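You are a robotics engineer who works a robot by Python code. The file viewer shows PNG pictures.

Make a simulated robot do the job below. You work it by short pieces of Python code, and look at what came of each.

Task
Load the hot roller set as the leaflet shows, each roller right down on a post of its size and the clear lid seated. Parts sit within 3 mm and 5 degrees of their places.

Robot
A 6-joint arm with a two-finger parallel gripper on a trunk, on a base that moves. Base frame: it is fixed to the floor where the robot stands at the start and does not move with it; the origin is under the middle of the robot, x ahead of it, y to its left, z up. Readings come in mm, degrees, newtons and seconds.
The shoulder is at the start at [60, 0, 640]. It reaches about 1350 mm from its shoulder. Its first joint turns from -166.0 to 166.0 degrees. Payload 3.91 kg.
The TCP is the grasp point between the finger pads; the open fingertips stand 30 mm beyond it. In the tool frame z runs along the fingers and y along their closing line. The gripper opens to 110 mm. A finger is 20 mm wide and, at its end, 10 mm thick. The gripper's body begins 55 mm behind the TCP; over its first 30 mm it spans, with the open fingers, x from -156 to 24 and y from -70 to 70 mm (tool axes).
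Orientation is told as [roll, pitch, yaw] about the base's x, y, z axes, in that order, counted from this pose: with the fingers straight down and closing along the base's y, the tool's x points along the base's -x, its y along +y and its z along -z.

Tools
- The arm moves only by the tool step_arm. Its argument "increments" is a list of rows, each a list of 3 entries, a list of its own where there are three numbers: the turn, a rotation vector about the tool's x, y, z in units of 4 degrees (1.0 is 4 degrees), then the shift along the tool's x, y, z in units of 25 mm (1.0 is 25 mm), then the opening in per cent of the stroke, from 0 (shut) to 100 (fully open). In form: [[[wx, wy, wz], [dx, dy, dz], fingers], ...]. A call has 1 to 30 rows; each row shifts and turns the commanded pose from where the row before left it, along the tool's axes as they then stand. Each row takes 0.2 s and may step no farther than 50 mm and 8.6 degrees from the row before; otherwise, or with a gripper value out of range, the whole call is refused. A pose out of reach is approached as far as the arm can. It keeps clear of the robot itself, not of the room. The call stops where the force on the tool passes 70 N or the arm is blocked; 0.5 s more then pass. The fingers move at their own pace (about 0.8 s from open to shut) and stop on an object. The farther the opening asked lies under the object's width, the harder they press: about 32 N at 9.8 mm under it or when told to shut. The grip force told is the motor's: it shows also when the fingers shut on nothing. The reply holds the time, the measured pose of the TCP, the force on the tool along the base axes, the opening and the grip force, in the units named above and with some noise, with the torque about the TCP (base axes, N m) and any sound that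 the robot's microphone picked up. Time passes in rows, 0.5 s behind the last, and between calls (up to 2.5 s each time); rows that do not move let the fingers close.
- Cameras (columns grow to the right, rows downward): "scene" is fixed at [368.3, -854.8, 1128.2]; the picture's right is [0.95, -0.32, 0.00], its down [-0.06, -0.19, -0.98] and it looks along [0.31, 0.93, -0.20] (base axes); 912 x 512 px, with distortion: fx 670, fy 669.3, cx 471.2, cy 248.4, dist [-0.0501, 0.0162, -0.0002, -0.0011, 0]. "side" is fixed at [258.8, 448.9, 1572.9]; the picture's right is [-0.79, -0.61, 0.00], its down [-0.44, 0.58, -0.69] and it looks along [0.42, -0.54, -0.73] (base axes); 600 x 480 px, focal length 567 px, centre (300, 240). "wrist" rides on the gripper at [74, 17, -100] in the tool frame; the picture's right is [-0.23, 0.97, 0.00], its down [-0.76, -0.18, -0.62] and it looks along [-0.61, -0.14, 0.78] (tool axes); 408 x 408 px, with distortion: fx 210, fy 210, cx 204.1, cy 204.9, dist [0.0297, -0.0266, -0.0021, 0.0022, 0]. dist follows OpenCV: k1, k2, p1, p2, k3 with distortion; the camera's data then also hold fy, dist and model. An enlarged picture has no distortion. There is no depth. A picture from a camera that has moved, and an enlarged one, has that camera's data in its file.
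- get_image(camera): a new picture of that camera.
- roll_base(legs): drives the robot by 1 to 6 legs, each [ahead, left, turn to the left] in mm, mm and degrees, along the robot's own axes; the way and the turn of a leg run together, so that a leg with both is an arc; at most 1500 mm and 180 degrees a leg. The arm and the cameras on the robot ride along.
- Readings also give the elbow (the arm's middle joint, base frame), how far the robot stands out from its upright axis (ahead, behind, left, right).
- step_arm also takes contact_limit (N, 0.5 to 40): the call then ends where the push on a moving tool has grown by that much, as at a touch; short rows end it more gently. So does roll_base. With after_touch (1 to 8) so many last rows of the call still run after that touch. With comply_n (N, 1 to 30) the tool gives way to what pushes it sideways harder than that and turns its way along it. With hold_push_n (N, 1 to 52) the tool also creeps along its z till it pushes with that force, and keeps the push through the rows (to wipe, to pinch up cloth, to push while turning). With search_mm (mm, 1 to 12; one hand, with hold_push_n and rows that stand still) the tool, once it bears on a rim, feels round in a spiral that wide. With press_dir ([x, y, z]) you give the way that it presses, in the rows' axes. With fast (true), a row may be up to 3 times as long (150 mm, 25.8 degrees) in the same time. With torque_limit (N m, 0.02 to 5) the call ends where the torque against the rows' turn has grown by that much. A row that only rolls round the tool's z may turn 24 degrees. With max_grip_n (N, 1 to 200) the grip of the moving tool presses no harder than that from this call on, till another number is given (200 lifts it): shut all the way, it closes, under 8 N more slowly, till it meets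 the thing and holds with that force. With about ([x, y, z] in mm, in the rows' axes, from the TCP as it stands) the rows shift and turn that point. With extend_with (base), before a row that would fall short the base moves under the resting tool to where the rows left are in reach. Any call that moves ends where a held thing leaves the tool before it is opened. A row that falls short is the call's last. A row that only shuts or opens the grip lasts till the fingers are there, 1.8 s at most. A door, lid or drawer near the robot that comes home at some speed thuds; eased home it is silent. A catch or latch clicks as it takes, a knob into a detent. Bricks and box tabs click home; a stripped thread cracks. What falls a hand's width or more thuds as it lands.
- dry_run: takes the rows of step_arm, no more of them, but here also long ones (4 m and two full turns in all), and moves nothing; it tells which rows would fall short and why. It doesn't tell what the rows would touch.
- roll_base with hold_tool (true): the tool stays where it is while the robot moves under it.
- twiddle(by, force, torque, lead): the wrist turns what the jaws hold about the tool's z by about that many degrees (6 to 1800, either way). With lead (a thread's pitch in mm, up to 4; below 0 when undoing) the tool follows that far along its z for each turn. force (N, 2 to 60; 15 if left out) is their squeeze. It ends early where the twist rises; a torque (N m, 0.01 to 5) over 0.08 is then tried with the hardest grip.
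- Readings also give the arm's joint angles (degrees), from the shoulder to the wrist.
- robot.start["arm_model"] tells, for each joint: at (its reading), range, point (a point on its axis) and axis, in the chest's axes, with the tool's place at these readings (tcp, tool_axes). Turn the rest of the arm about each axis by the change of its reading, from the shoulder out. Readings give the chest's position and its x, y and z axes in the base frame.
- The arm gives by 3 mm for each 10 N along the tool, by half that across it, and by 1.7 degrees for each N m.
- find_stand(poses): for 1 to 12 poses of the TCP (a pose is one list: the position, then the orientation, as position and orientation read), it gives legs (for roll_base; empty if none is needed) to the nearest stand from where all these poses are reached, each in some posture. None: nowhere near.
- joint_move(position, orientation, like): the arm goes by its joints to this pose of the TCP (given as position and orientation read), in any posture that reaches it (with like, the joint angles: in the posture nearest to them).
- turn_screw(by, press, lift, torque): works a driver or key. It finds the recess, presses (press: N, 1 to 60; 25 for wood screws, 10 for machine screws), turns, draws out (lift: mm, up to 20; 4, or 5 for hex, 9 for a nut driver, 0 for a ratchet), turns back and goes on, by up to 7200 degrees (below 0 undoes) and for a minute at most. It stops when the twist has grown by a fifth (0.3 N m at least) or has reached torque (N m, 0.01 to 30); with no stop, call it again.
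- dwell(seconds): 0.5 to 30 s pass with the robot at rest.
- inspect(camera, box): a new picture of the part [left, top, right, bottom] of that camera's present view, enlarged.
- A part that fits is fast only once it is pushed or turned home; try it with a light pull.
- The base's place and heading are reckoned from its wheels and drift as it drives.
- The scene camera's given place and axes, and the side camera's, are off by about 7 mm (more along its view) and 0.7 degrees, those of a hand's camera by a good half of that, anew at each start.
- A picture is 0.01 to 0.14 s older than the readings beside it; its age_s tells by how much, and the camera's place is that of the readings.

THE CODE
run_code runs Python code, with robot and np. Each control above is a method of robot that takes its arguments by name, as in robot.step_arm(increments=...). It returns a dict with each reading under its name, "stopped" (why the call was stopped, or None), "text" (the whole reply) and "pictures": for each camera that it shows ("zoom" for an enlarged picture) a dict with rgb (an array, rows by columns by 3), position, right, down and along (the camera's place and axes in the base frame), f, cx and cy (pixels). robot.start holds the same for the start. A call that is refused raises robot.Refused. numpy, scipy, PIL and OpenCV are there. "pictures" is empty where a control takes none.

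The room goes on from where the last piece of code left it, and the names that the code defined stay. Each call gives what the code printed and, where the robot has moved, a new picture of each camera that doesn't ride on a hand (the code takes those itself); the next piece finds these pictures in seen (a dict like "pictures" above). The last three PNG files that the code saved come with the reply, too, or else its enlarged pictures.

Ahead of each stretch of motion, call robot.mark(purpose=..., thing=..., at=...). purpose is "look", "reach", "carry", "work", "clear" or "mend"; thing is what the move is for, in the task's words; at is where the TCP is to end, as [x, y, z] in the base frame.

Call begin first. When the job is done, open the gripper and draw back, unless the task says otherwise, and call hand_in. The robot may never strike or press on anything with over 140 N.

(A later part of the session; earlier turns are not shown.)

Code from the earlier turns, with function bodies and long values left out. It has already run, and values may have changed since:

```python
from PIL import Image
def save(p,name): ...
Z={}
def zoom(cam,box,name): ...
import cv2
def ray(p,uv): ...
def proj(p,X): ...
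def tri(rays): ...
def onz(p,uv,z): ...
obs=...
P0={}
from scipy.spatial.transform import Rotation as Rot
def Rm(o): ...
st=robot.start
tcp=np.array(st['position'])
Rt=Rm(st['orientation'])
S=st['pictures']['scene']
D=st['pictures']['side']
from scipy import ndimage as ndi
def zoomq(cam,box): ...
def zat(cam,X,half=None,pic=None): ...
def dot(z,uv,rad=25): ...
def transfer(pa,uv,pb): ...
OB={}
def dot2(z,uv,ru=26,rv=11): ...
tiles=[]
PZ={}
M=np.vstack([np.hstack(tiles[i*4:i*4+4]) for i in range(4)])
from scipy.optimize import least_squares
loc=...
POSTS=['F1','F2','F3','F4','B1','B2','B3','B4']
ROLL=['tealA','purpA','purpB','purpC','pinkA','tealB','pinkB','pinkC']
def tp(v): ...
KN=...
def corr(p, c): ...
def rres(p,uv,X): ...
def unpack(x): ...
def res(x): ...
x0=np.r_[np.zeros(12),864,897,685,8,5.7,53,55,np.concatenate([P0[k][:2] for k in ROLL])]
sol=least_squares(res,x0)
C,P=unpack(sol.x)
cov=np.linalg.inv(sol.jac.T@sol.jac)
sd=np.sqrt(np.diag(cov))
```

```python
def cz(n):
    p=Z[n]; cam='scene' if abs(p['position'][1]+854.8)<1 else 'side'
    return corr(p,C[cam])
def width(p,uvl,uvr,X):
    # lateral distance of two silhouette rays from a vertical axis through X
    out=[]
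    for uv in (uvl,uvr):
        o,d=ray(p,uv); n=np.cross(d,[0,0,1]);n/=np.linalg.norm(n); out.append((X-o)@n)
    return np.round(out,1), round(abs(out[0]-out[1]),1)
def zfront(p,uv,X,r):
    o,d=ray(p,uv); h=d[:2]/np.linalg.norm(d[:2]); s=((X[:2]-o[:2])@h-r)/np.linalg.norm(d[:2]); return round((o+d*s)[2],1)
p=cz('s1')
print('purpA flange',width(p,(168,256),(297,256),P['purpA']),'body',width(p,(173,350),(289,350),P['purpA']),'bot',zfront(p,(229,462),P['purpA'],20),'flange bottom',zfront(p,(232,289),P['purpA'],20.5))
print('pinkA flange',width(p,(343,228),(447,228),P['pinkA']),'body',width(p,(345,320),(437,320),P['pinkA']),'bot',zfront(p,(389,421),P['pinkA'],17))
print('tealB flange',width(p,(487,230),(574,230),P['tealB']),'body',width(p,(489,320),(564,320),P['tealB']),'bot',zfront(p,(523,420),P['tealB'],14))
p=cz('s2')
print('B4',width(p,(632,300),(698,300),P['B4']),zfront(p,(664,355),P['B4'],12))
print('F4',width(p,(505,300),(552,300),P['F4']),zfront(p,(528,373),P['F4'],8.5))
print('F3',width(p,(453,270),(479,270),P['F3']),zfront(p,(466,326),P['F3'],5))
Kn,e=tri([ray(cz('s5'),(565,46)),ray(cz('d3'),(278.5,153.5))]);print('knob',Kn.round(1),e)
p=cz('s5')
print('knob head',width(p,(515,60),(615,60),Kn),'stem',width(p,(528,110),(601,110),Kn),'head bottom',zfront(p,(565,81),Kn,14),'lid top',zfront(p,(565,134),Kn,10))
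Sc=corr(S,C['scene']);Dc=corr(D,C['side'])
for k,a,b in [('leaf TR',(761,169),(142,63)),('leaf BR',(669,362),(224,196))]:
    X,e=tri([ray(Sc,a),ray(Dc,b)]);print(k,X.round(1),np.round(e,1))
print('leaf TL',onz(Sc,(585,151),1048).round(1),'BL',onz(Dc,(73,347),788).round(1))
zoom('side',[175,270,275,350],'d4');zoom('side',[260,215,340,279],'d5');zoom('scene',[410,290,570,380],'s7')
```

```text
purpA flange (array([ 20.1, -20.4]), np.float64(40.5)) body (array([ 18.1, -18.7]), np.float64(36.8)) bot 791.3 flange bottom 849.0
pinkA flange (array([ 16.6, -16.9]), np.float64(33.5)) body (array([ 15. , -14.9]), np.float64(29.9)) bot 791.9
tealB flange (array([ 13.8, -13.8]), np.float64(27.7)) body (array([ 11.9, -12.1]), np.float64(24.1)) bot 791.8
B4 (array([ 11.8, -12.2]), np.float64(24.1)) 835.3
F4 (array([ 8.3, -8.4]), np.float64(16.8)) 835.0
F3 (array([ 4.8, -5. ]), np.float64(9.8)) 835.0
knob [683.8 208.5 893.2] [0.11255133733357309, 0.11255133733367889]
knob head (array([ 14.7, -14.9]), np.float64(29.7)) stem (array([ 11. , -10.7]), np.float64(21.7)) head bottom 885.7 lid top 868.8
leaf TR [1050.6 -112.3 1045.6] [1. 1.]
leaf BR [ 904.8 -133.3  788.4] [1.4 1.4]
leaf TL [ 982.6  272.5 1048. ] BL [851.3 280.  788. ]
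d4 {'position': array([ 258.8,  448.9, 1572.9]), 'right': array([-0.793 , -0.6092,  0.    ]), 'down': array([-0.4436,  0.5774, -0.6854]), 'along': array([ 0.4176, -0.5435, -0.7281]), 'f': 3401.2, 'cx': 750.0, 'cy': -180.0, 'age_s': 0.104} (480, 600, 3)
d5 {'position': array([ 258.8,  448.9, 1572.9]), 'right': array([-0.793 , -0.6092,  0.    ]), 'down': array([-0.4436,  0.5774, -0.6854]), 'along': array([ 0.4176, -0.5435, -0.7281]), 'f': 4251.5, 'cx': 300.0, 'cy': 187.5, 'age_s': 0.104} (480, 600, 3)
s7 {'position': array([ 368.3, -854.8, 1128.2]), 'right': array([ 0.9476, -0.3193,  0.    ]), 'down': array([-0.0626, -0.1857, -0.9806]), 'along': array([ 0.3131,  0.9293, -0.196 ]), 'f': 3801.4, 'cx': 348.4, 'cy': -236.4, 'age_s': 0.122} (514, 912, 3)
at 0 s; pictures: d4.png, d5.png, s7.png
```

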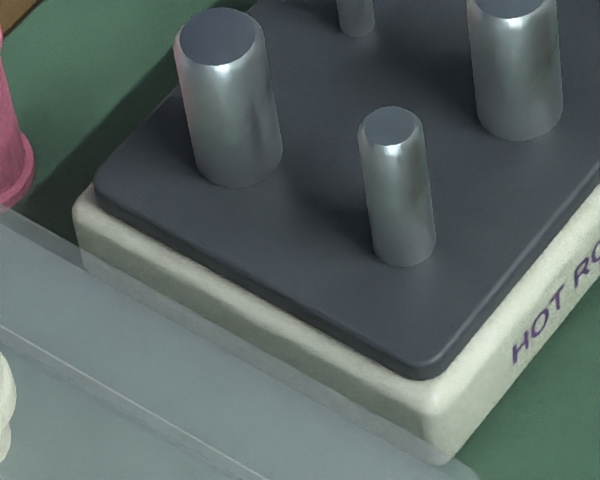

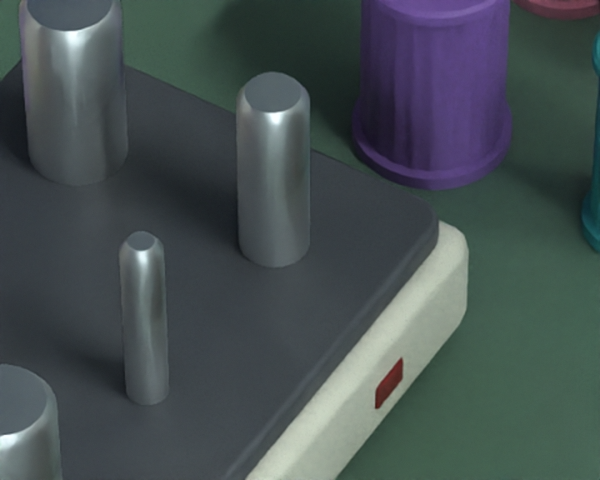

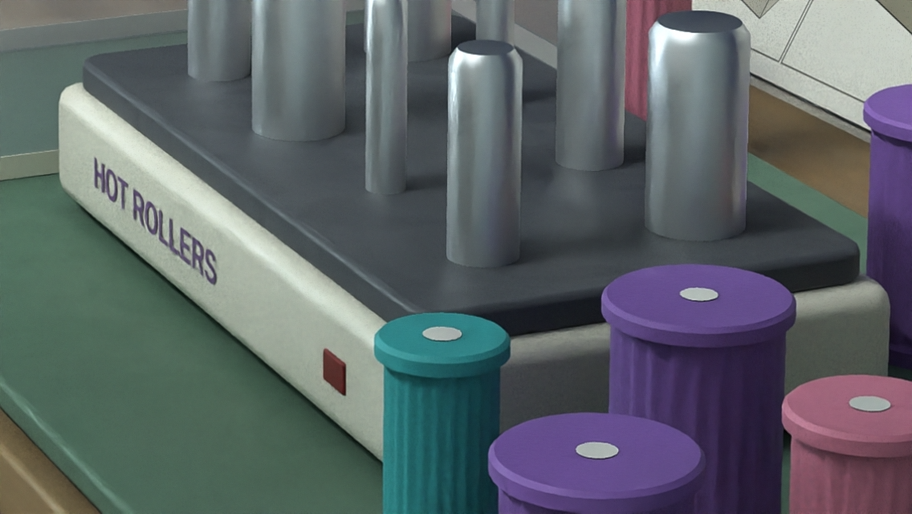

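```python
from scipy.spatial.transform import Slerp
LOG=[]
cur=dict(st)
def Ry(yaw): return Rm([0,0,yaw])
def bez(pts,n=200):
    pts=np.array(pts,float); t=np.linspace(0,1,n)[:,None]
    from math import comb
    m=len(pts)-1
    return sum(comb(m,i)*(1-t)**(m-i)*t**i*pts[i] for i in range(m+1))
def sample(curve,vmax=36,acc=14,minrows=2):
    # trapezoid speed profile along a dense curve; mm per row
    curve=np.array(curve,float)
    s=np.r_[0,np.cumsum(np.linalg.norm(np.diff(curve,axis=0),axis=1))]; L=s[-1]
    n=minrows
    while True:
        i=np.arange(n)+0.5
        v=np.minimum(vmax,np.minimum(acc*i,acc*(n-i))+acc*0.1)
        if v.sum()>=L: break
        n+=1
    ss=np.cumsum(v)/v.sum()
    return np.array([np.interp(ss*L,s,curve[:,k]) for k in range(3)]).T, ss
def rows_for(p0,Ra,ps,Rs,ops):
    rows=[];p=np.array(p0,float);R=Ra
    for q,Q,o in zip(ps,Rs,ops):
        w=np.degrees(Rot.from_matrix(R.T@Q).as_rotvec())/4
        d=R.T@(np.array(q)-p)/25
        rows.append([[float(a) for a in w],[float(a) for a in d],float(np.clip(o/110*100,0,100))])
        p=np.array(q,float);R=Q
    return rows
def sm(s,a,b):
    t=np.clip((np.asarray(s)-a)/(b-a),0,1); return t*t*(3-2*t)
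def plan(curve,Rend,o0,o1,Rstart=None,rot=(0,1),op=(0,1),**kw):
    ps,ss=sample(curve,**kw)
    Ra=Rm(cur['orientation']) if Rstart is None else Rstart
    sl=Slerp([0,1],Rot.from_matrix([Ra,Rend]))
    Rs=sl(sm(ss,*rot)).as_matrix()
    ops=o0+(o1-o0)*sm(ss,*op)
    return rows_for(curve[0],Ra,ps,Rs,ops)
def show(r):
    print({k:r.get(k) for k in ['stopped','clock','position','orientation','force','ft_torque','opening','grip_force']})
def step(rows,**kw):
    global cur
    r=robot.step_arm(increments=rows,**kw); cur=r; LOG.append({k:v for k,v in r.items() if k!='pictures'}); show(r)
    if 'sound' in r['text'] or 'heard' in r['text'] or r['stopped']: print(r['text'])
    return r
YAW=-40
p0=np.array(cur['position'])
goal=np.array([P['purpA'][0],P['purpA'][1],915.])
curve=bez([p0,p0+(goal-p0)*[0.5,0.5,0.2],goal+[0,0,90],goal])
rows=plan(curve,Ry(YAW),110,56,rot=(0,0.9),op=(0,0.8))
print(len(rows)); print(robot.dry_run(increments=rows)['text'])
robot.mark(purpose='reach',thing='purple roller',at=[float(goal[0]),float(goal[1]),859.])
r=step(rows); print(r['text']); print(goal)
w=robot.get_image(camera='wrist'); W1=w['pictures']['wrist']; save(W1,'w.png'); print({k:v for k,v in W1.items() if k!='rgb'}); print(w.keys())
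```

```text
12
every row is in reach
{'stopped': None, 'clock': 3.6, 'position': [633.5, -236.3, 915.4], 'orientation': [-0.2, -0.1, -39.8], 'force': [0.4, 0.3, 0.2], 'ft_torque': [0.02, -0.01, 0.02], 'opening': 56.3, 'grip_force': 0.1}
clock: 3.6
position: [633.5, -236.3, 915.4]
orientation: [-0.2, -0.1, -39.8]
force: [0.4, 0.3, 0.2]
ft_torque: [0.02, -0.01, 0.02]
opening: 56.3
grip_force: 0.1
joint angles: [22.4, 3.1, 0.0, 102.9, -0.2, 73.8, 17.5]
elbow: [133.2, -29.0, 1228.3]
joints allow a turn about the tool's z of: [150.0, -190.0]
robot x, y, heading: [-0.1, -4.0, 0.0]
stands out: [797.0, 305.0, 305.0, 338.0]
chest position: [62.6, 0.3, 640.4]
chest axes: [[1.0, 0.0, -0.003], [0.0, 1.0, 0.0009], [0.003, -0.0009, 1.0]]
[ 635.96371223 -236.0821435   915.        ]
{'position': array([ 588.7, -176.4, 1015.4]), 'right': array([ 0.798 ,  0.6027, -0.0013]), 'down': array([ 0.4707, -0.6221,  0.6256]), 'along': array([ 0.3762, -0.4999, -0.7801]), 'f': 210.0, 'cx': 204.1, 'cy': 204.9, 'fy': 210.0, 'dist': array([ 0.0297, -0.0266, -0.0021,  0.0022,  0.    ]), 'model': 'radial', 'age_s': 0.11}
dict_keys(['stopped', 'text', 'taken', 'pictures'])
at 4 s; pictures: scene, side, w.png
```

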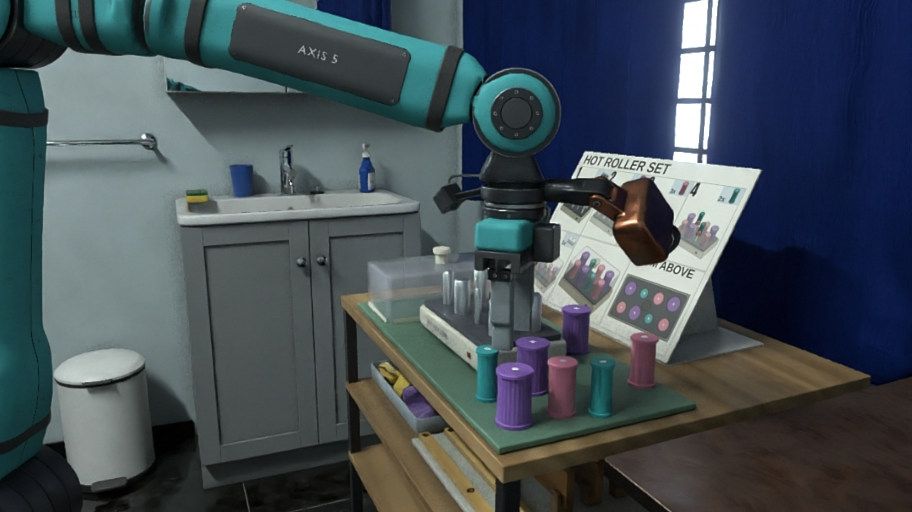

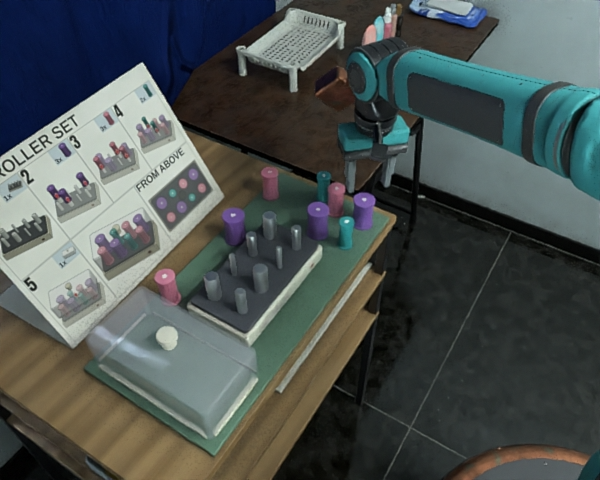

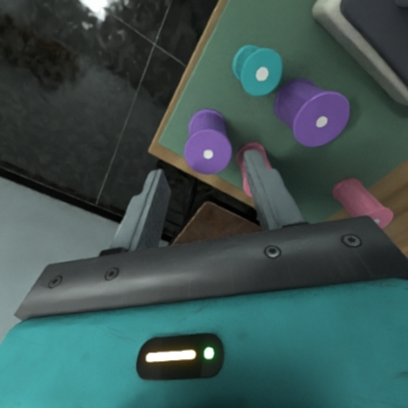

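```python
print(w['text'],w['taken'])
T1=dict(cur)
tcp1=np.array(cur['position']);R1=Rm(cur['orientation'])
z=zat('scene',tcp1+R1@[0,0,15],pic=Sc); Z['h1']=z; save(z,'h1.png')
z=zat('side',tcp1+R1@[0,0,15],pic=Dc); Z['h2']=z; save(z,'h2.png')
r=robot.inspect(camera='wrist',box=[130,40,350,260]); z=r['pictures']['zoom']; Z['h3']=z; save(z,'h3.png'); print({k:v for k,v in z.items() if k!='rgb'})
h=cur['opening']/2
for n in ['h1','h2','h3']:
    p=cz(n) if n!='h3' else Z[n]
    for sy in (-h-10,-h,h,h+10):
        print(n,sy,[proj(p,tcp1+R1@np.array([sx,sy,30])).round(1) for sx in (10,-10)])
for k in ['purpA','tealA','purpB']: print(k,proj(Z['h3'],P[k]).round(1))
```

```text
taken 
{'position': array([ 588.7, -176.4, 1015.4]), 'right': array([ 0.798 ,  0.6027, -0.0013]), 'down': array([ 0.4707, -0.6221,  0.6256]), 'along': array([ 0.3762, -0.4999, -0.7801]), 'f': 392.4, 'cx': 138.2, 'cy': 304.9, 'age_s': 0.11}
h1 -38.15 [array([326.2, 400.4]), array([438.9, 416.1])]
h1 -28.15 [array([345.6, 381.4]), array([457. , 396.6])]
h1 28.15 [array([445.6, 283. ]), array([550. , 296.2])]
h1 38.15 [array([461.9, 267. ]), array([565.2, 279.9])]
h2 -38.15 [array([424.9, 278.5]), array([403.9, 236. ])]
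h2 -28.15 [array([393.4, 283.5]), array([372.7, 240.8])]
h2 28.15 [array([214.2, 311.5]), array([195.6, 268.1])]
h2 38.15 [array([182. , 316.5]), array([163.9, 273. ])]
h3 -38.15 [array([ 32.6, 241.9]), array([ 51.8, 284. ])]
h3 -28.15 [array([ 57.8, 236.4]), array([ 75.2, 279.4])]
h3 28.15 [array([208.8, 203.9]), array([215. , 251.8])]
h3 38.15 [array([237.5, 197.8]), array([241.3, 246.6])]
purpA [142.6 210.1]
tealA [244.8  57.7]
purpB [358.  149.1]
at 4 s; pictures: h1.png, h2.png, h3.png
```

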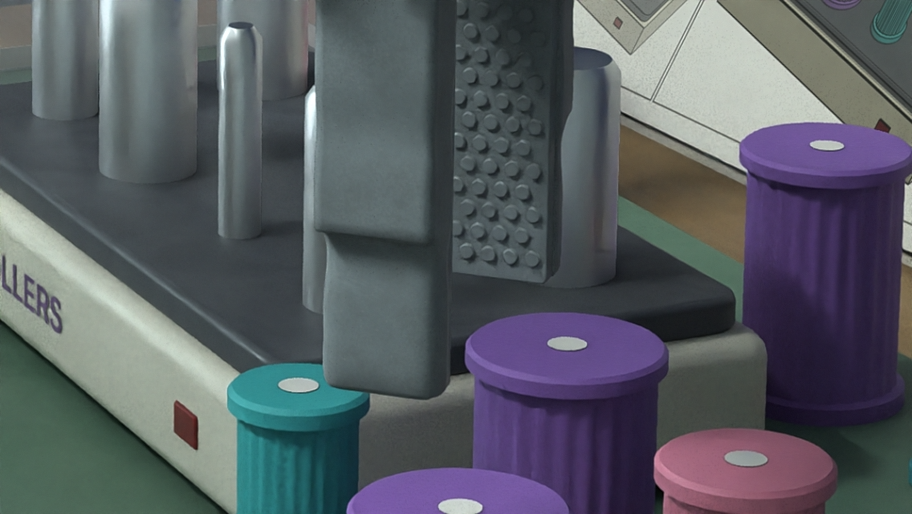

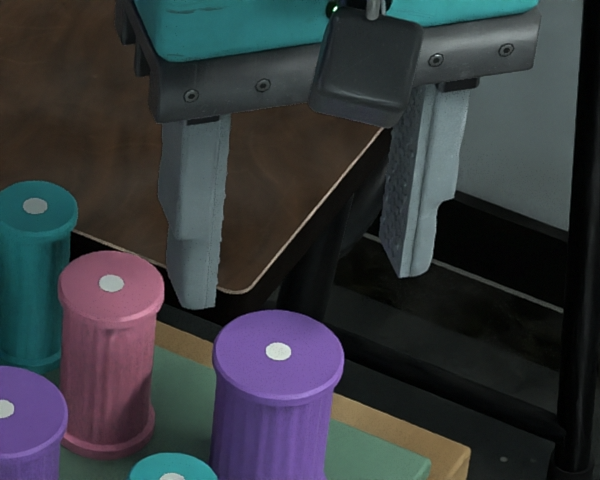

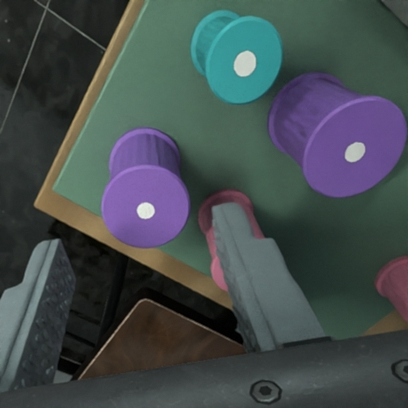

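```python
WOB=[]
tiles=[]
for k in ['purpA','tealA','purpB','pinkB']:
    z=zat('wrist',P[k],pic=W1); g=proj(z,P[k])
    if k!='pinkB':
        c,a=dot(z,g,rad=55); print(k,g.round(1),c.round(1),a)
        WOB.append((k,z,c))
        t=z['rgb'].copy(); cv2.drawMarker(t,tuple(int(round(x)) for x in c),(255,0,0),cv2.MARKER_CROSS,8,1)
    else: t=z['rgb'].copy(); Z['wpb']=z
    tiles.append(t)
Image.fromarray(np.vstack([np.hstack(tiles[:2]),np.hstack(tiles[2:])])).save('m.png')
tiles=[]
for i,sy in enumerate((-h,h)):
    z=zat('wrist',tcp1+R1@[0,sy,30],pic=W1); Z['wf%d'%i]=z; tiles.append(z['rgb'])
    print([proj(z,tcp1+R1@np.array([sx,y,30])).round(1) for sx in (10,-10) for y in (sy,sy+10*np.sign(sy))])
Image.fromarray(np.hstack(tiles)).save('m2.png')
```

```text
purpA [206.9 202.9] [216.2 203.9] 2297
tealA [204.3 202.9] [204.6 221.1] 4503
purpB [206.5 205.6] [195.7 214.3] 3145
[array([174. , 132.6]), array([ 93.3, 150. ]), array([230. , 270.6]), array([155. , 285.4])]
[array([192.8, 123.3]), array([285.3, 103.4]), array([212.7, 277.8]), array([297.8, 261. ])]
at 4 s; pictures: m.png, m2.png
```

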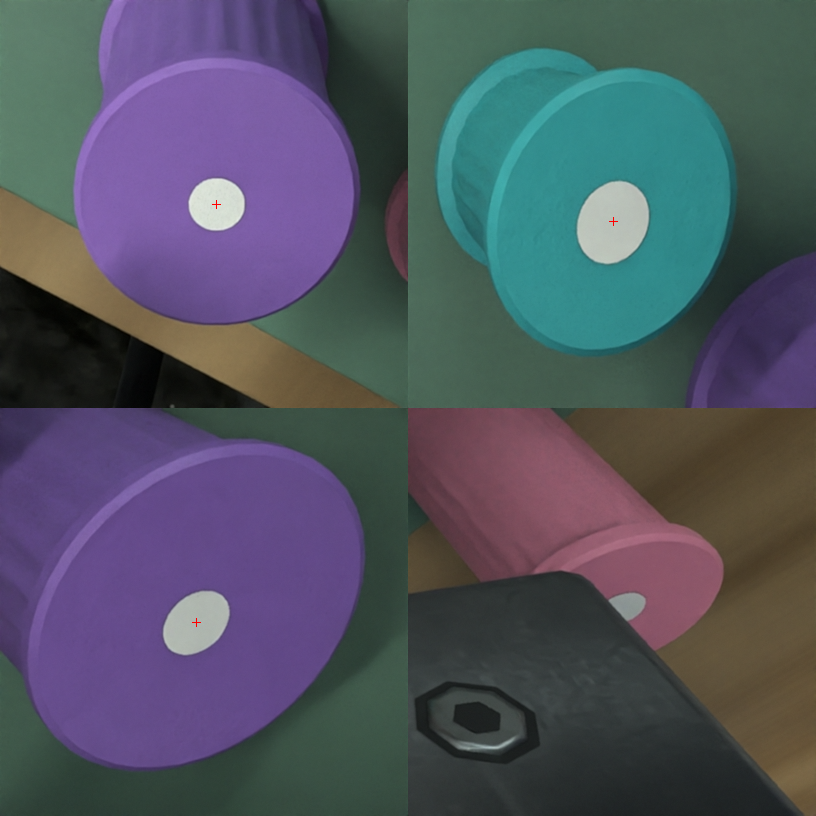

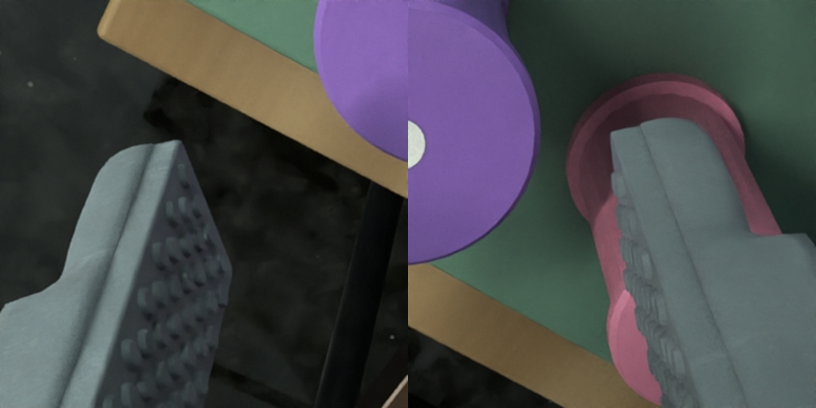

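```python
POSES=[dict(st),T1]
# finger corner observations: (cam,pic,uv,pose index,(sx,sy,outer),sigma)
FO=[('scene',Z['g4'],(186,347),0,(1,1,0),0.3),('scene',Z['g4'],(351,424),0,(1,-1,1),0.7),('scene',Z['g4'],(611,419),0,(-1,-1,1),0.7),
    ('side',Z['g5'],(333,177),0,(-1,-1,0),0.4),('side',Z['g5'],(421,205),0,(1,-1,0),0.4),('side',Z['g5'],(105,423),0,(-1,1,1),0.8),('side',Z['g5'],(203,453),0,(1,1,1),0.8),
    ('scene',Z['h1'],(324,385),1,(1,-1,1),0.7),('scene',Z['h1'],(438,400),1,(-1,-1,1),0.7),('scene',Z['h1'],(546,282),1,(-1,1,0),0.3),
    ('side',Z['h2'],(215,307),1,(1,1,0),0.4),('side',Z['h2'],(184,311),1,(1,1,1),0.8),('side',Z['h2'],(399,278),1,(1,-1,0),0.4),('side',Z['h2'],(428,275),1,(1,-1,1),0.8),('side',Z['h2'],(379,238),1,(-1,-1,0),0.5),
    ('wrist',Z['wf0'],(180,140),1,(1,-1,0),0.2),('wrist',Z['wf0'],(232,270),1,(-1,-1,0),0.3),('wrist',Z['wf1'],(203,131),1,(1,1,0),0.2)]
WO=[(k,z,c,1) for k,z,c in WOB]
def perturb(p,T,e):
    t=np.array(T['position']); Q=Rot.from_rotvec(np.radians(e[3:])).as_matrix()
    q=dict(p); q['position']=t+e[:3]+Q@(np.array(p['position'])-t)
    for a in ('right','down','along'): q[a]=Q@np.array(p[a])
    return q
def res2(x):
    C,P=unpack(x[:35]); C['wrist']=x[35:41]; fa,fb,fc,ga,gb,gc=x[41:47]; E=x[47:].reshape(-1,6); r=[]
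    for cam in C: r+=list(C[cam]/(np.array([5,5,9,.5,.5,.5]) if cam!='wrist' else np.array([3,3,4,.3,.3,.3])))
    r+=[(fa-10)/.7,fb/.6,(fc-30)/.3,(ga-10)/.7,(gb-10)/1,(gc-30)/.5]
    for e in E: r+=list(e/np.array([.4,.4,.4,.12,.12,.12]))
    for k in P:
        for cam,z,c in OB[k]: r+=list(rres(corr(z,C[cam]),c,P[k])/0.1)
    for k,z,c,i in WO: r+=list(rres(perturb(corr(z,C['wrist']),POSES[i],E[i]),c,P[k])/0.15)
    for cam,z,c,i,(sx,sy,ou),s in FO:
        T=POSES[i]; hh=T['opening']/2
        v=np.array([sx*ga,sy*(hh+gb),gc]) if ou else np.array([sx*fa,sy*(hh+fb),fc])
        Q=Rot.from_rotvec(np.radians(E[i][3:])).as_matrix()
        X=np.array(T['position'])+E[i][:3]+Q@Rm(T['orientation'])@v
        p=corr(z,C[cam])
        if cam=='wrist': p=perturb(p,T,E[i])
        r+=list(rres(p,c,X)/s)
    return np.array(r)
def solve(xinit):
    global C,P,sol2,xs
    x=np.r_[xinit,np.zeros(47+6*len(POSES)-len(xinit))]
    sol2=least_squares(res2,x); xs=sol2.x
    C,P=unpack(xs[:35]); C['wrist']=xs[35:41]
    sd=np.sqrt(np.diag(np.linalg.inv(sol2.jac.T@sol2.jac)))
    print('cost',round(sol2.cost,1),'n',len(sol2.fun)-len(xs),'max',np.abs(sol2.fun).max().round(1))
    for c in C: print(c,C[c].round(2))
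    print('grid',xs[12:19].round(2),'sd',sd[12:21].round(2)); print('finger',xs[41:47].round(2)); print(xs[47:].reshape(-1,6).round(2))
    for k in P: print(k,P[k].round(1))
solve(np.r_[sol.x,np.zeros(6),10,0,30,10,10,30])
```

```text
cost 15.1 n 83 max 1.7
scene [ 8.64  3.86 -2.99 -0.55  0.08 -0.3 ]
side [-0.14  3.03 -6.41 -0.23 -0.16 -0.01]
wrist [-0.86  0.16 -3.43  0.02  0.06 -0.07]
grid [850.99 882.75 694.46   6.47   5.41  53.99  55.99] sd [0.52 0.49 0.72 0.75 0.12 0.11 0.13 0.44 0.49]
finger [ 9.71  0.92 30.07 10.15  9.89 29.81]
[[-0.23 -0.01 -0.35 -0.02  0.01 -0.02]
 [ 0.2   0.01  0.38  0.02 -0.03  0.  ]]
tealA [ 630.6 -168.4  851. ]
purpA [ 637.1 -236.1  851. ]
purpB [ 690.4 -162.7  851. ]
purpC [804.2 -55.6 851. ]
pinkA [ 696.9 -230.4  851. ]
tealB [ 738.3 -246.2  851. ]
pinkB [ 828.7 -189.2  851. ]
pinkC [796.9 120.2 851. ]
F1 [659.   84.5 882.7]
F2 [664.   30.7 882.7]
F3 [669.1 -23.  882.7]
F4 [674.2 -76.8 882.7]
B1 [714.7  89.7 882.7]
B2 [719.8  36.  882.7]
B3 [724.9 -17.8 882.7]
B4 [730.  -71.5 882.7]
at 4 s; pictures: none, as the robot has not moved
```

```python
GZ=857.
p0=np.array(cur['position']); goal=np.array([*P['purpA'][:2],GZ])
curve=bez([p0,[goal[0],goal[1],p0[2]-15],goal+[0,0,20],goal])
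rows=plan(curve,Ry(YAW),56,56,vmax=22,acc=10)
print(len(rows))
r=step(rows); print(goal)
def wshot(name='w.png',box=[100,60,320,280]):
    z=robot.inspect(camera='wrist',box=box)['pictures']['zoom']; save(z,name); return z
z=wshot()
```

```text
5
{'stopped': None, 'clock': 5.0, 'position': [639.6, -236.6, 858.4], 'orientation': [0.3, 0.3, -40.3], 'force': [0.4, 0.5, 0.6], 'ft_torque': [0.02, 0.0, -0.02], 'opening': 56.3, 'grip_force': 0.0}
[ 637.06770338 -236.13184901  857.        ]
at 5 s; pictures: scene, side, w.png
```

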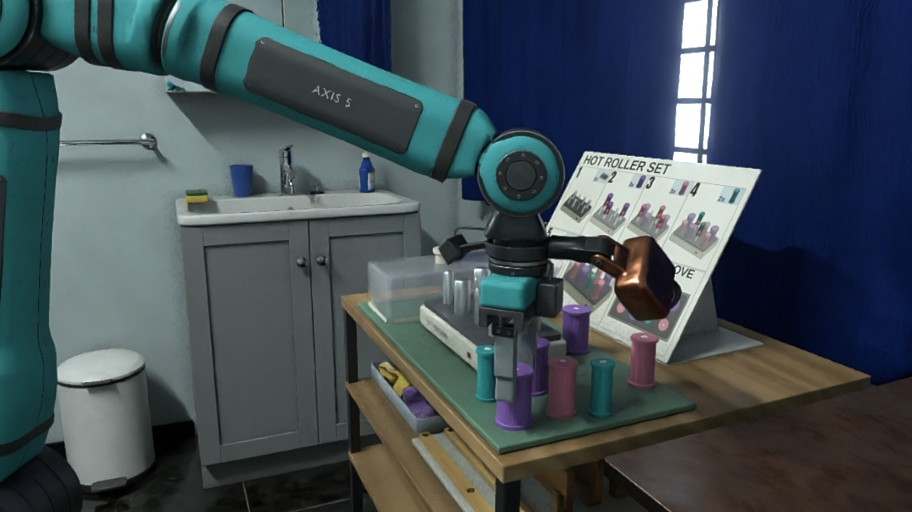

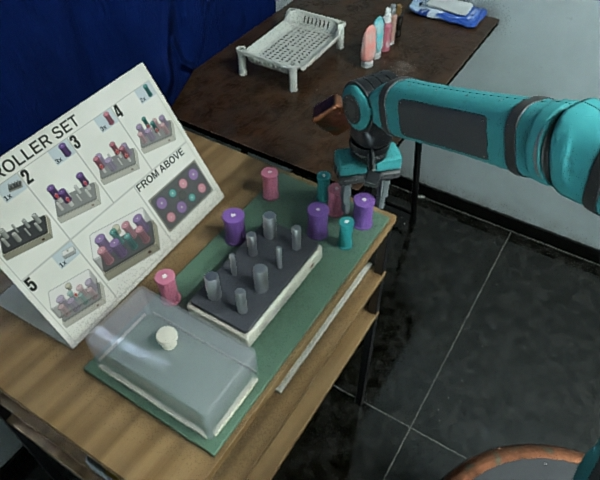

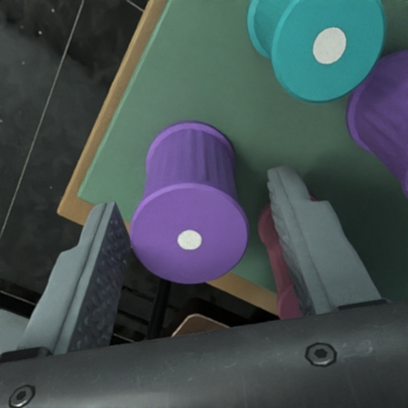

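```python
def campose(p):
    A=np.array([p['right'],p['down'],p['along']],float).T
    U,_,Vt=np.linalg.svd(A); return np.array(p['position'],float),U@Vt
W0=Z['g3']
for T,p in [(st,W0),(T1,W1),(cur,z)]:
    o,A=campose(p); R=Rm(T['orientation'])
    print((R.T@(o-np.array(T['position']))).round(2), Rot.from_matrix(R.T@A).as_rotvec(degrees=True).round(2))
for i in range(2):
    q=robot.get_image(camera='wrist')['pictures']['wrist']; print(q['position'],q['along'])
print(cur['text'])
T2=dict(cur); POSES.append(T2)
for k in ['purpA','tealA','purpB']:
    zz=zat('wrist',P[k],pic=corr(q,C['wrist'])); g=proj(corr(zz,C['wrist']),P[k])
    c,a=dot(zz,g,rad=80); print(k,g.round(1),c.round(1),a, rres(corr(zz,C['wrist']),c,P[k]).round(2))
    WO.append((k,zz,c,2))
```

```text
[ 71.87  17.07 -99.55] [-27.4  -34.65  98.72]
[  72.59   16.99 -100.19] [-27.51 -34.5   98.78]
[ 74.28  17.3  -99.32] [-27.44 -34.67  98.73]
[ 594.2 -176.1  958.2] [ 0.371  -0.4966 -0.7848]
[ 594.2 -176.1  958.2] [ 0.371  -0.4966 -0.7848]
clock: 5.0
position: [639.6, -236.6, 858.4]
orientation: [0.3, 0.3, -40.3]
force: [0.4, 0.5, 0.6]
ft_torque: [0.02, 0.0, -0.02]
opening: 56.3
grip_force: 0.0
joint angles: [22.4, 5.0, 0.0, 106.9, 0.4, 68.1, 17.9]
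elbow: [150.6, -37.2, 1224.4]
joints allow a turn about the tool's z of: [150.0, -190.0]
robot x, y, heading: [-0.1, -4.0, 0.0]
stands out: [802.0, 305.0, 305.0, 339.0]
chest position: [62.3, -0.4, 639.4]
chest axes: [[1.0, 0.0, -0.0033], [0.0, 1.0, 0.001], [0.0033, -0.001, 1.0]]
purpA [202.2 204.8] [196.1 197.1] 3717 [0.64 0.81]
tealA [206.1 202.5] [196.3 193.1] 9728 [0.79 0.66]
purpB [200.2 202.5] [192.1 194.5] 5630 [0.59 0.79]
at 5 s; pictures: 072_zoom.png, 073_zoom.png, 074_zoom.png
```

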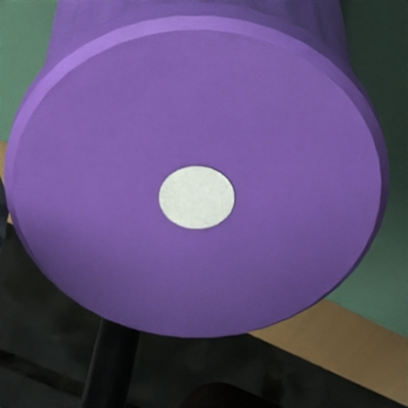

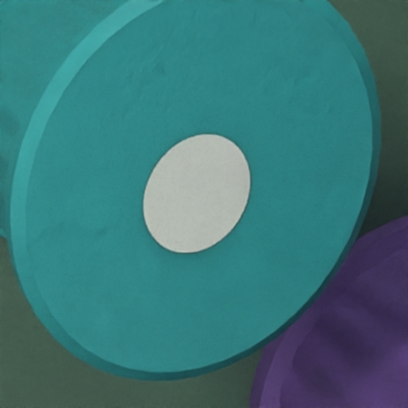

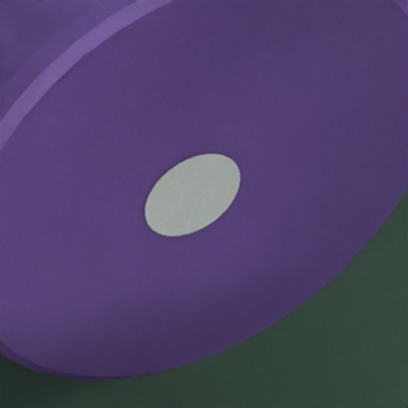

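```python
def ncoord(p,uv):
    o,d=ray(p,uv); _,A=campose(p); c=A.T@d; return c/np.linalg.norm(c)
M0R=Rot.from_rotvec([-27.45,-34.6,98.74],degrees=True).as_matrix(); M0t=np.array([72.9,17.1,-99.7])
def mount(c): return M0t+M0R@c[:3], M0R@Rot.from_rotvec(c[3:6],degrees=True).as_matrix()
def truepose(T,e): return np.array(T['position'])+e[:3], Rot.from_rotvec(e[3:],degrees=True).as_matrix()@Rm(T['orientation'])
def wcam(p,t,R,c=None):
    mt,mR=mount(C['wrist'] if c is None else c); q=dict(p); q['position']=t+R@mt; q['right'],q['down'],q['along']=(R@mR).T; return q
CAMR=[campose(W0),campose(W1),campose(q)]
def res2(x):
    C,P=unpack(x[:35]); C['wrist']=x[35:41]; fa,fb,fc,ga,gb,gc=x[41:47]; E=x[47:].reshape(-1,6); r=[]
    for cam in C: r+=list(C[cam]/(np.array([5,5,9,.5,.5,.5]) if cam!='wrist' else np.array([3,3,4,.3,.3,.3])))
    r+=[(fa-10)/.7,fb/.6,(fc-30)/.3,(ga-10)/.7,(gb-10)/1,(gc-30)/.5]
    TP=[truepose(T,e) for T,e in zip(POSES,E)]
    for e in E: r+=list(e/np.array([.6,.6,.6,.12,.12,.12]))
    for (t,R),(o,A) in zip(TP,CAMR):
        r+=list((t+R@M0t-o)/0.7); r+=list(Rot.from_matrix(R@M0R@A.T).as_rotvec(degrees=True)/0.15)
    for k in P:
        for cam,z,c in OB[k]: r+=list(rres(corr(z,C[cam]),c,P[k])/0.1)
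    for k,z,c,i in WO: r+=list(rres(wcam(z,*TP[i],c=C['wrist']),c,P[k])/0.12)
    for cam,z,c,i,(sx,sy,ou),s in FO:
        T=POSES[i]; hh=T['opening']/2
        v=np.array([sx*ga,sy*(hh+gb),gc]) if ou else np.array([sx*fa,sy*(hh+fb),fc])
        X=TP[i][0]+TP[i][1]@v
        p=wcam(z,*TP[i],c=C['wrist']) if cam=='wrist' else corr(z,C[cam])
        r+=list(rres(p,c,X)/s)
    return np.array(r)
solve(xs)
t,R=truepose(POSES[2],xs[47:].reshape(-1,6)[2]); print(t,'roller in tool',R.T@(P['purpA']-t))
```

```text
cost 17.3 n 107 max 1.8
scene [ 8.8   3.88 -2.32 -0.55  0.08 -0.3 ]
side [-0.    2.62 -4.98 -0.23 -0.15 -0.01]
wrist [-0.48  0.53 -3.61 -0.01 -0.   -0.06]
grid [851.2  882.91 694.49   5.88   5.4   53.92  55.91] sd [0.48 0.45 0.64 0.66 0.11 0.11 0.12 0.38 0.41]
finger [ 9.7   0.91 30.08 10.14  9.84 29.8 ]
[[ 0.11 -0.05 -0.49 -0.03  0.04 -0.02]
 [ 0.29 -0.25  0.56  0.04 -0.04  0.  ]
 [-0.32  0.59 -0.05 -0.04 -0.01  0.  ]]
tealA [ 630.7 -168.7  851.2]
purpA [ 637.1 -236.4  851.2]
purpB [ 690.5 -163.1  851.2]
purpC [804.1 -56.2 851.2]
pinkA [ 696.9 -230.7  851.2]
tealB [ 738.3 -246.5  851.2]
pinkB [ 828.6 -189.5  851.2]
pinkC [796.8 119.5 851.2]
F1 [659.   83.8 882.9]
F2 [664.1  30.1 882.9]
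F3 [669.2 -23.6 882.9]
F4 [674.3 -77.3 882.9]
B1 [714.7  89.  882.9]
B2 [719.8  35.4 882.9]
B3 [724.9 -18.3 882.9]
B4 [729.9 -72.  882.9]
[ 639.27846518 -236.0139588   858.35051958] roller in tool [ 1.34033558 -1.71177488  7.14726366]
at 5 s; pictures: none, as the robot has not moved
```

```python
# commanded pose, tracked from my own rows
CMDp=np.array([639.5,-235.9,856.6]); CMDR=Ry(YAW)@Rm(T1['orientation']).T@Ry(YAW)
def apply_rows(rows):
    global CMDp,CMDR
    for w_,d_,_ in rows:
        CMDp=CMDp+CMDR@(np.array(d_)*25); CMDR=CMDR@Rot.from_rotvec(np.array(w_)*4,degrees=True).as_matrix()
def go(rows,**kw):
    global CMDp,CMDR
    r=step(rows,**kw)
    if r['stopped']:
        CMDp=np.array(r['position'],float); CMDR=Rm(r['orientation'])
    else: apply_rows(rows)
    print('cmd',CMDp.round(1),'meas-cmd',(np.array(r['position'])-CMDp).round(1))
    return r
def hold(o,n=1): return [[[0,0,0],[0,0,0],o/110*100]]*n
goal=np.array([637.1,-236.4,856.3])
rows=rows_for(CMDp,CMDR,[goal,goal],[Ry(YAW)]*2,[50,45])+hold(29)
r=go(rows)
z=wshot()
```

```text
{'stopped': None, 'clock': 6.1, 'position': [635.9, -236.9, 858.5], 'orientation': [0.0, -0.2, -39.8], 'force': [0.0, 0.4, 0.5], 'ft_torque': [0.01, -0.02, -0.03], 'opening': 39.3, 'grip_force': 31.8}
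cmd [ 637.1 -236.4  856.3] meas-cmd [-1.2 -0.5  2.2]
at 6 s; pictures: scene, side, w.png
```

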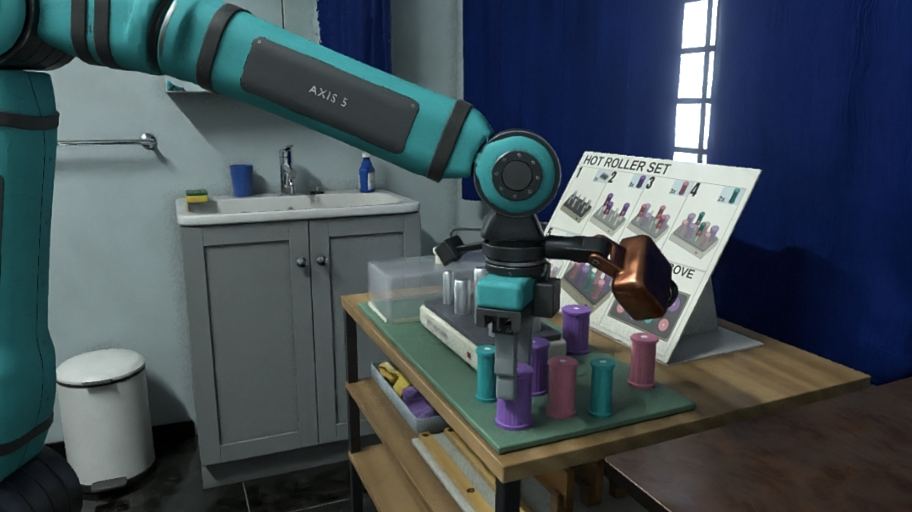

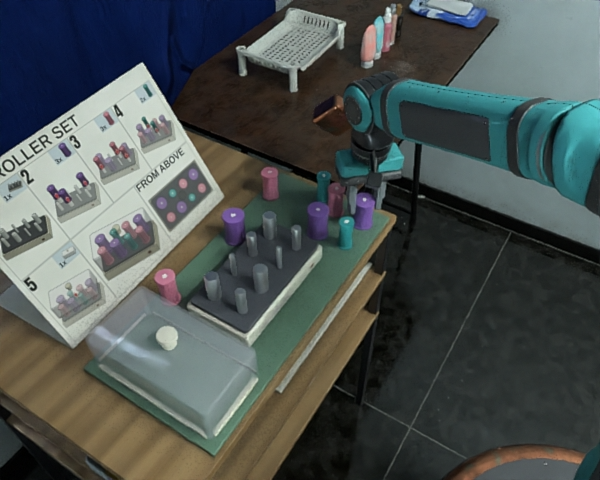

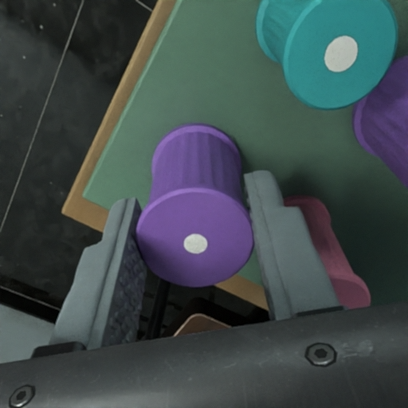

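```python
def arch(p0,p1,ztop,up=(45,60),dn=(45,60)):
    # straight up, round corner (vertical, horizontal extent), level, round corner, straight down
    p0=np.array(p0,float);p1=np.array(p1,float)
    h=p1-p0;h[2]=0;L=np.linalg.norm(h);h/=L;ez=np.array([0,0,1.])
    a=np.array([p0[0],p0[1],ztop]);b=np.array([p1[0],p1[1],ztop])
    k=min(1,L/(up[1]+dn[1]))
    uv=min(up[0],ztop-p0[2]);dv=min(dn[0],ztop-p1[2])
    c=[p0[None],bez([a-ez*uv,a,a+h*up[1]*k],40),bez([b-h*dn[1]*k,b,b-ez*dv],40),p1[None]]
    c=np.vstack(c); keep=np.r_[True,np.linalg.norm(np.diff(c,axis=0),axis=1)>1e-6]
    return c[keep]
def move(curve,o0,o1=None,yaw=None,Rend=None,rot=(0,1),op=(0,1),vmax=36,acc=14,**kw):
    if Rend is None: Rend=CMDR if yaw is None else Ry(yaw)
    rows=plan(curve,Rend,o0,o0 if o1 is None else o1,Rstart=CMDR,rot=rot,op=op,vmax=vmax,acc=acc)
    print('rows',len(rows))
    return go(rows,**kw)
tgt=P['F2']
robot.mark(purpose='carry',thing='purple roller',at=[float(tgt[0]),float(tgt[1]),902.])
goal=np.array([tgt[0],tgt[1],959.])
r=move(arch(CMDp,goal,982,up=(70,80),dn=(23,60)),29)
def looks(X):
    a=zat('scene',X,pic=corr(S,C['scene'])); b=zat('side',X,pic=corr(D,C['side']))
    c=robot.inspect(camera='wrist',box=[150,110,260,220])['pictures']['zoom']
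    save(a,'a.png');save(b,'b.png');save(c,'c.png'); return a,b,c
a,b,c=looks(tgt+[0,0,25])
```

```text
rows 13
{'stopped': None, 'clock': 9.7, 'position': [666.4, 31.3, 958.6], 'orientation': [-0.1, -0.2, -39.8], 'force': [0.5, -0.3, -0.2], 'ft_torque': [0.0, 0.02, 0.01], 'opening': 39.3, 'grip_force': 31.9}
cmd [664.1  30.1 959. ] meas-cmd [ 2.3  1.2 -0.4]
at 10 s; pictures: scene, side, a.png, b.png, c.png
```

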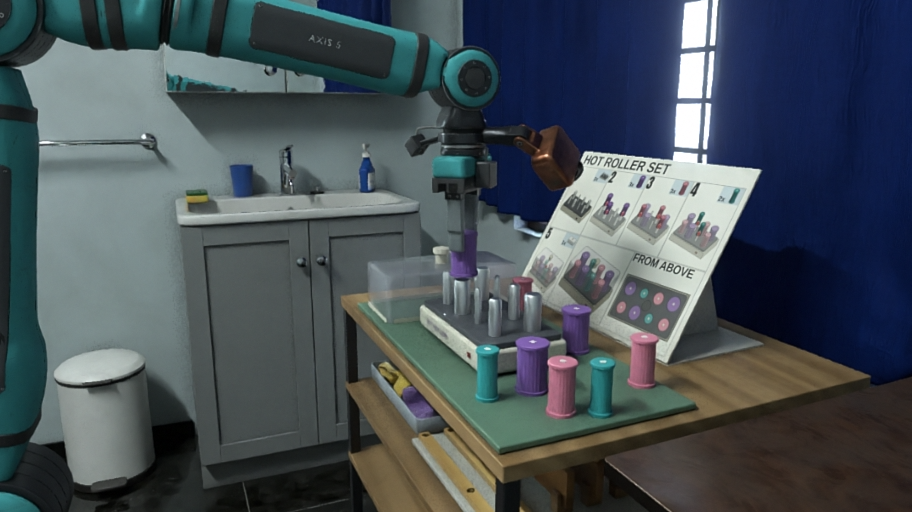

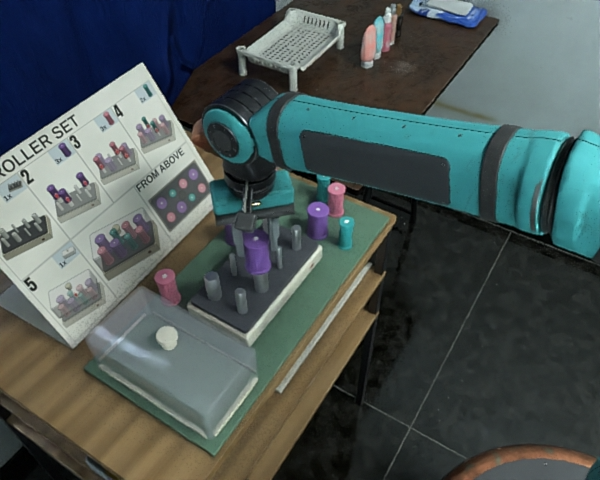

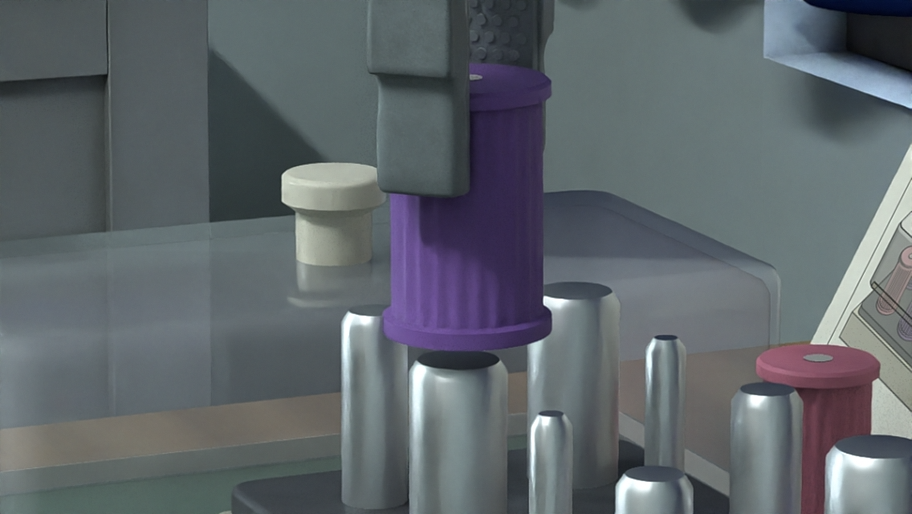

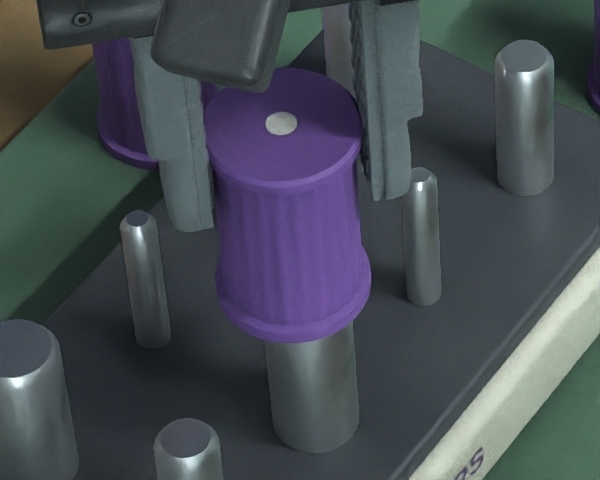

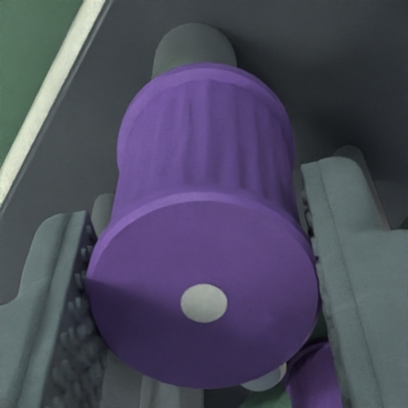

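```python
DIM={'purp':(20.45,18.3,135),'pink':(16.9,14.9,170),'teal':(13.9,11.9,92)}
HR=62.
def cmask(rgb,kind):
    hsv=cv2.cvtColor(cv2.GaussianBlur(rgb,(0,0),0.8),cv2.COLOR_RGB2HSV).astype(float)
    h0=DIM[kind][2]; dh=np.abs((hsv[...,0]-h0+90)%180-90)
    smin={'purp':85,'pink':70,'teal':135}[kind]
    m=(dh<{'purp':14,'pink':12,'teal':8}[kind])&(hsv[...,1]>smin)&(hsv[...,2]>25)
    return ndi.binary_opening(ndi.binary_closing(m,iterations=2),iterations=2)
def sdf(rho,zz,kind):
    Rf,Rb,_=DIM[kind]
    def cyl(R,z0,z1,rr):
        a=rho-(R-rr); b=np.abs(zz-(z0+z1)/2)-((z1-z0)/2-rr)
        return np.hypot(np.maximum(a,0),np.maximum(b,0))+np.minimum(np.maximum(a,b),0)-rr
    return np.minimum(np.minimum(cyl(Rf,0,4,1.0),cyl(Rf,HR-4,HR,1.4)),cyl(Rb,1,HR-1,0.1))
def silh(o,Dn,B,ax,kind):
    c=B+ax*HR/2; s0=(c-o)@Dn.T
    s=s0[:,None]+np.linspace(-42,42,169)[None]
    X=o+Dn[:,None]*s[...,None]-B
    zz=X@ax; rho=np.linalg.norm(X-zz[...,None]*ax,axis=2)
    return sdf(rho,zz,kind).min(1)
def dirs(p,uv):
    d=np.array(p['along'])+((uv[:,0]-p['cx'])/p['f'])[:,None]*p['right']+((uv[:,1]-p['cy'])/p['f'])[:,None]*p['down']
    return d/np.linalg.norm(d,axis=1)[:,None]
def fitroller(pics,kind,B0,name='m.png',sd0=(3,3,3,3,3),ax0=(0,0)):
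    data=[]
    def axis(x): a=np.array([np.tan(np.radians(x[3])),np.tan(np.radians(x[4])),1]); return a/np.linalg.norm(a)
    x=np.r_[B0,ax0]; xi=x.copy()
    for p in pics:
        m=cmask(p['rgb'],kind)
        from skimage_stub import contours
        uv=contours(m); Dn=dirs(p,uv)
        e=silh(p['position'],Dn,x[:3],axis(x),kind); k=np.abs(e)<5
        data.append((p,uv[k],Dn[k]))
    for sc in (1.5,0.6,0.25):
        f=lambda x: np.r_[np.concatenate([silh(p['position'],Dn,x[:3],axis(x),kind)-x[5] for p,uv,Dn in data]),(x[:5]-xi)/np.array(sd0)*0.3,x[5]*2]
        x=least_squares(f,np.r_[x[:5],x[5] if len(x)>5 else 0],loss='cauchy',f_scale=sc,diff_step=None,x_scale=1).x
    tiles=[]
    for p,uv,Dn in data:
        e=silh(p['position'],Dn,x[:3],axis(x),kind)-x[5]; t=p['rgb'].copy()
        for (u,v),ee in zip(uv,e): cv2.circle(t,(int(round(u)),int(round(v))),1,(0,255,0) if abs(ee)<0.35 else (255,0,0),-1)
        cc=proj(p,x[:3]+[0,0,25]).astype(int); t=np.pad(t,((300,300),(300,300),(0,0)))
        tiles.append(t[cc[1]+80:cc[1]+520,cc[0]+150:cc[0]+450]); print('inliers',(np.abs(e)<0.35).sum(),'of',len(e),end='; ')
    Image.fromarray(np.hstack(tiles)).save(name)
    print('bottom',x[:3].round(2),'lean deg (top toward +x,+y)',x[3:5].round(2),'grow',x[5].round(2))
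    return x[:3],axis(x)
import types,sys
mod=types.ModuleType('skimage_stub')
def contours(m):
    mm=m.astype(np.int8)
    yy,xx=np.nonzero(mm[:,1:]!=mm[:,:-1]); A=np.c_[xx+0.5,yy]
    yy,xx=np.nonzero(mm[1:]!=mm[:-1]); B_=np.c_[xx,yy+0.5]
    uv=np.vstack([A,B_]); H,W=m.shape
    uv=uv[(uv[:,0]>4)&(uv[:,0]<W-5)&(uv[:,1]>4)&(uv[:,1]<H-5)]
    return uv[::4]
mod.contours=contours; sys.modules['skimage_stub']=mod
B,ax=fitroller([corr(a,C['scene']),corr(b,C['side'])],'purp',np.array(cur['position'])-[0,0,69])
print('offset to post',(B-P['F2']).round(2))
```

```text
inliers 150 of 186; inliers 161 of 229; bottom [666.79  31.85 889.53] lean deg (top toward +x,+y) [-0.45 -0.42] grow -0.11
offset to post [2.67 1.76 6.62]
at 10 s; pictures: m.png
```

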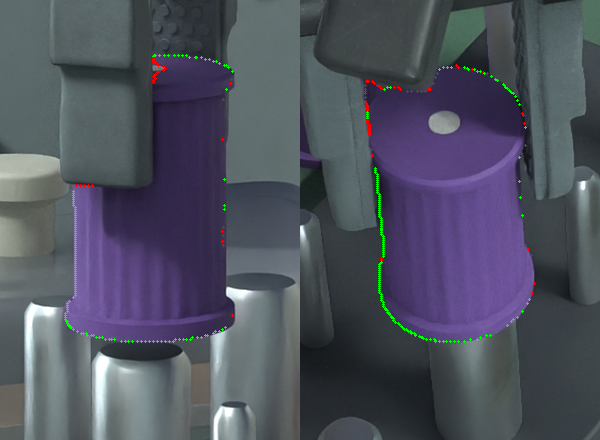

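```python
def aligned(B,ax,tgt,tcp_meas,gain=1.0):
    # commanded pose that sets the roller upright with its foot over tgt (same height)
    Q=Rot.from_rotvec(np.cross(ax,[0,0,1.])*gain).as_matrix()
    lever=np.array(tcp_meas)-B
    d=np.r_[tgt[:2]-B[:2],0]+(Q@lever-lever)
    return CMDp+d, Q@CMDR
pn,Rn=aligned(B,ax,P['F2'],cur['position'])
ps=[pn+[0,0,-2.5],pn+[0,0,-5.5]]
r=go(rows_for(CMDp,CMDR,ps,[Rn]*2,[29]*2),contact_limit=5)
def measure(kind,tgt,dz=69,zc=25):
    X=np.array(cur['position'])-[0,0,dz]
    a=zat('scene',X+[0,0,zc],pic=corr(S,C['scene'])); b=zat('side',X+[0,0,zc],pic=corr(D,C['side']))
    B,ax=fitroller([corr(a,C['scene']),corr(b,C['side'])],kind,X)
    print('offset to post',(B-tgt).round(2),'foot-tcp',(B-cur['position']).round(1))
    return B,ax
B,ax=measure('purp',P['F2'])
```

```text
{'stopped': None, 'clock': 10.6, 'position': [661.4, 28.4, 953.5], 'orientation': [-0.7, 0.0, -39.9], 'force': [0.5, -0.1, 0.0], 'ft_torque': [0.0, 0.01, 0.0], 'opening': 39.3, 'grip_force': 31.6}
cmd [662.   28.8 953.5] meas-cmd [-0.6 -0.4 -0. ]
inliers 144 of 177; inliers 181 of 222; bottom [662.74  28.51 884.75] lean deg (top toward +x,+y) [0.48 0.63] grow 0.02
offset to post [-1.37 -1.58  1.84] foot-tcp [  1.3   0.1 -68.7]
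at 11 s; pictures: scene, side, m.png
```

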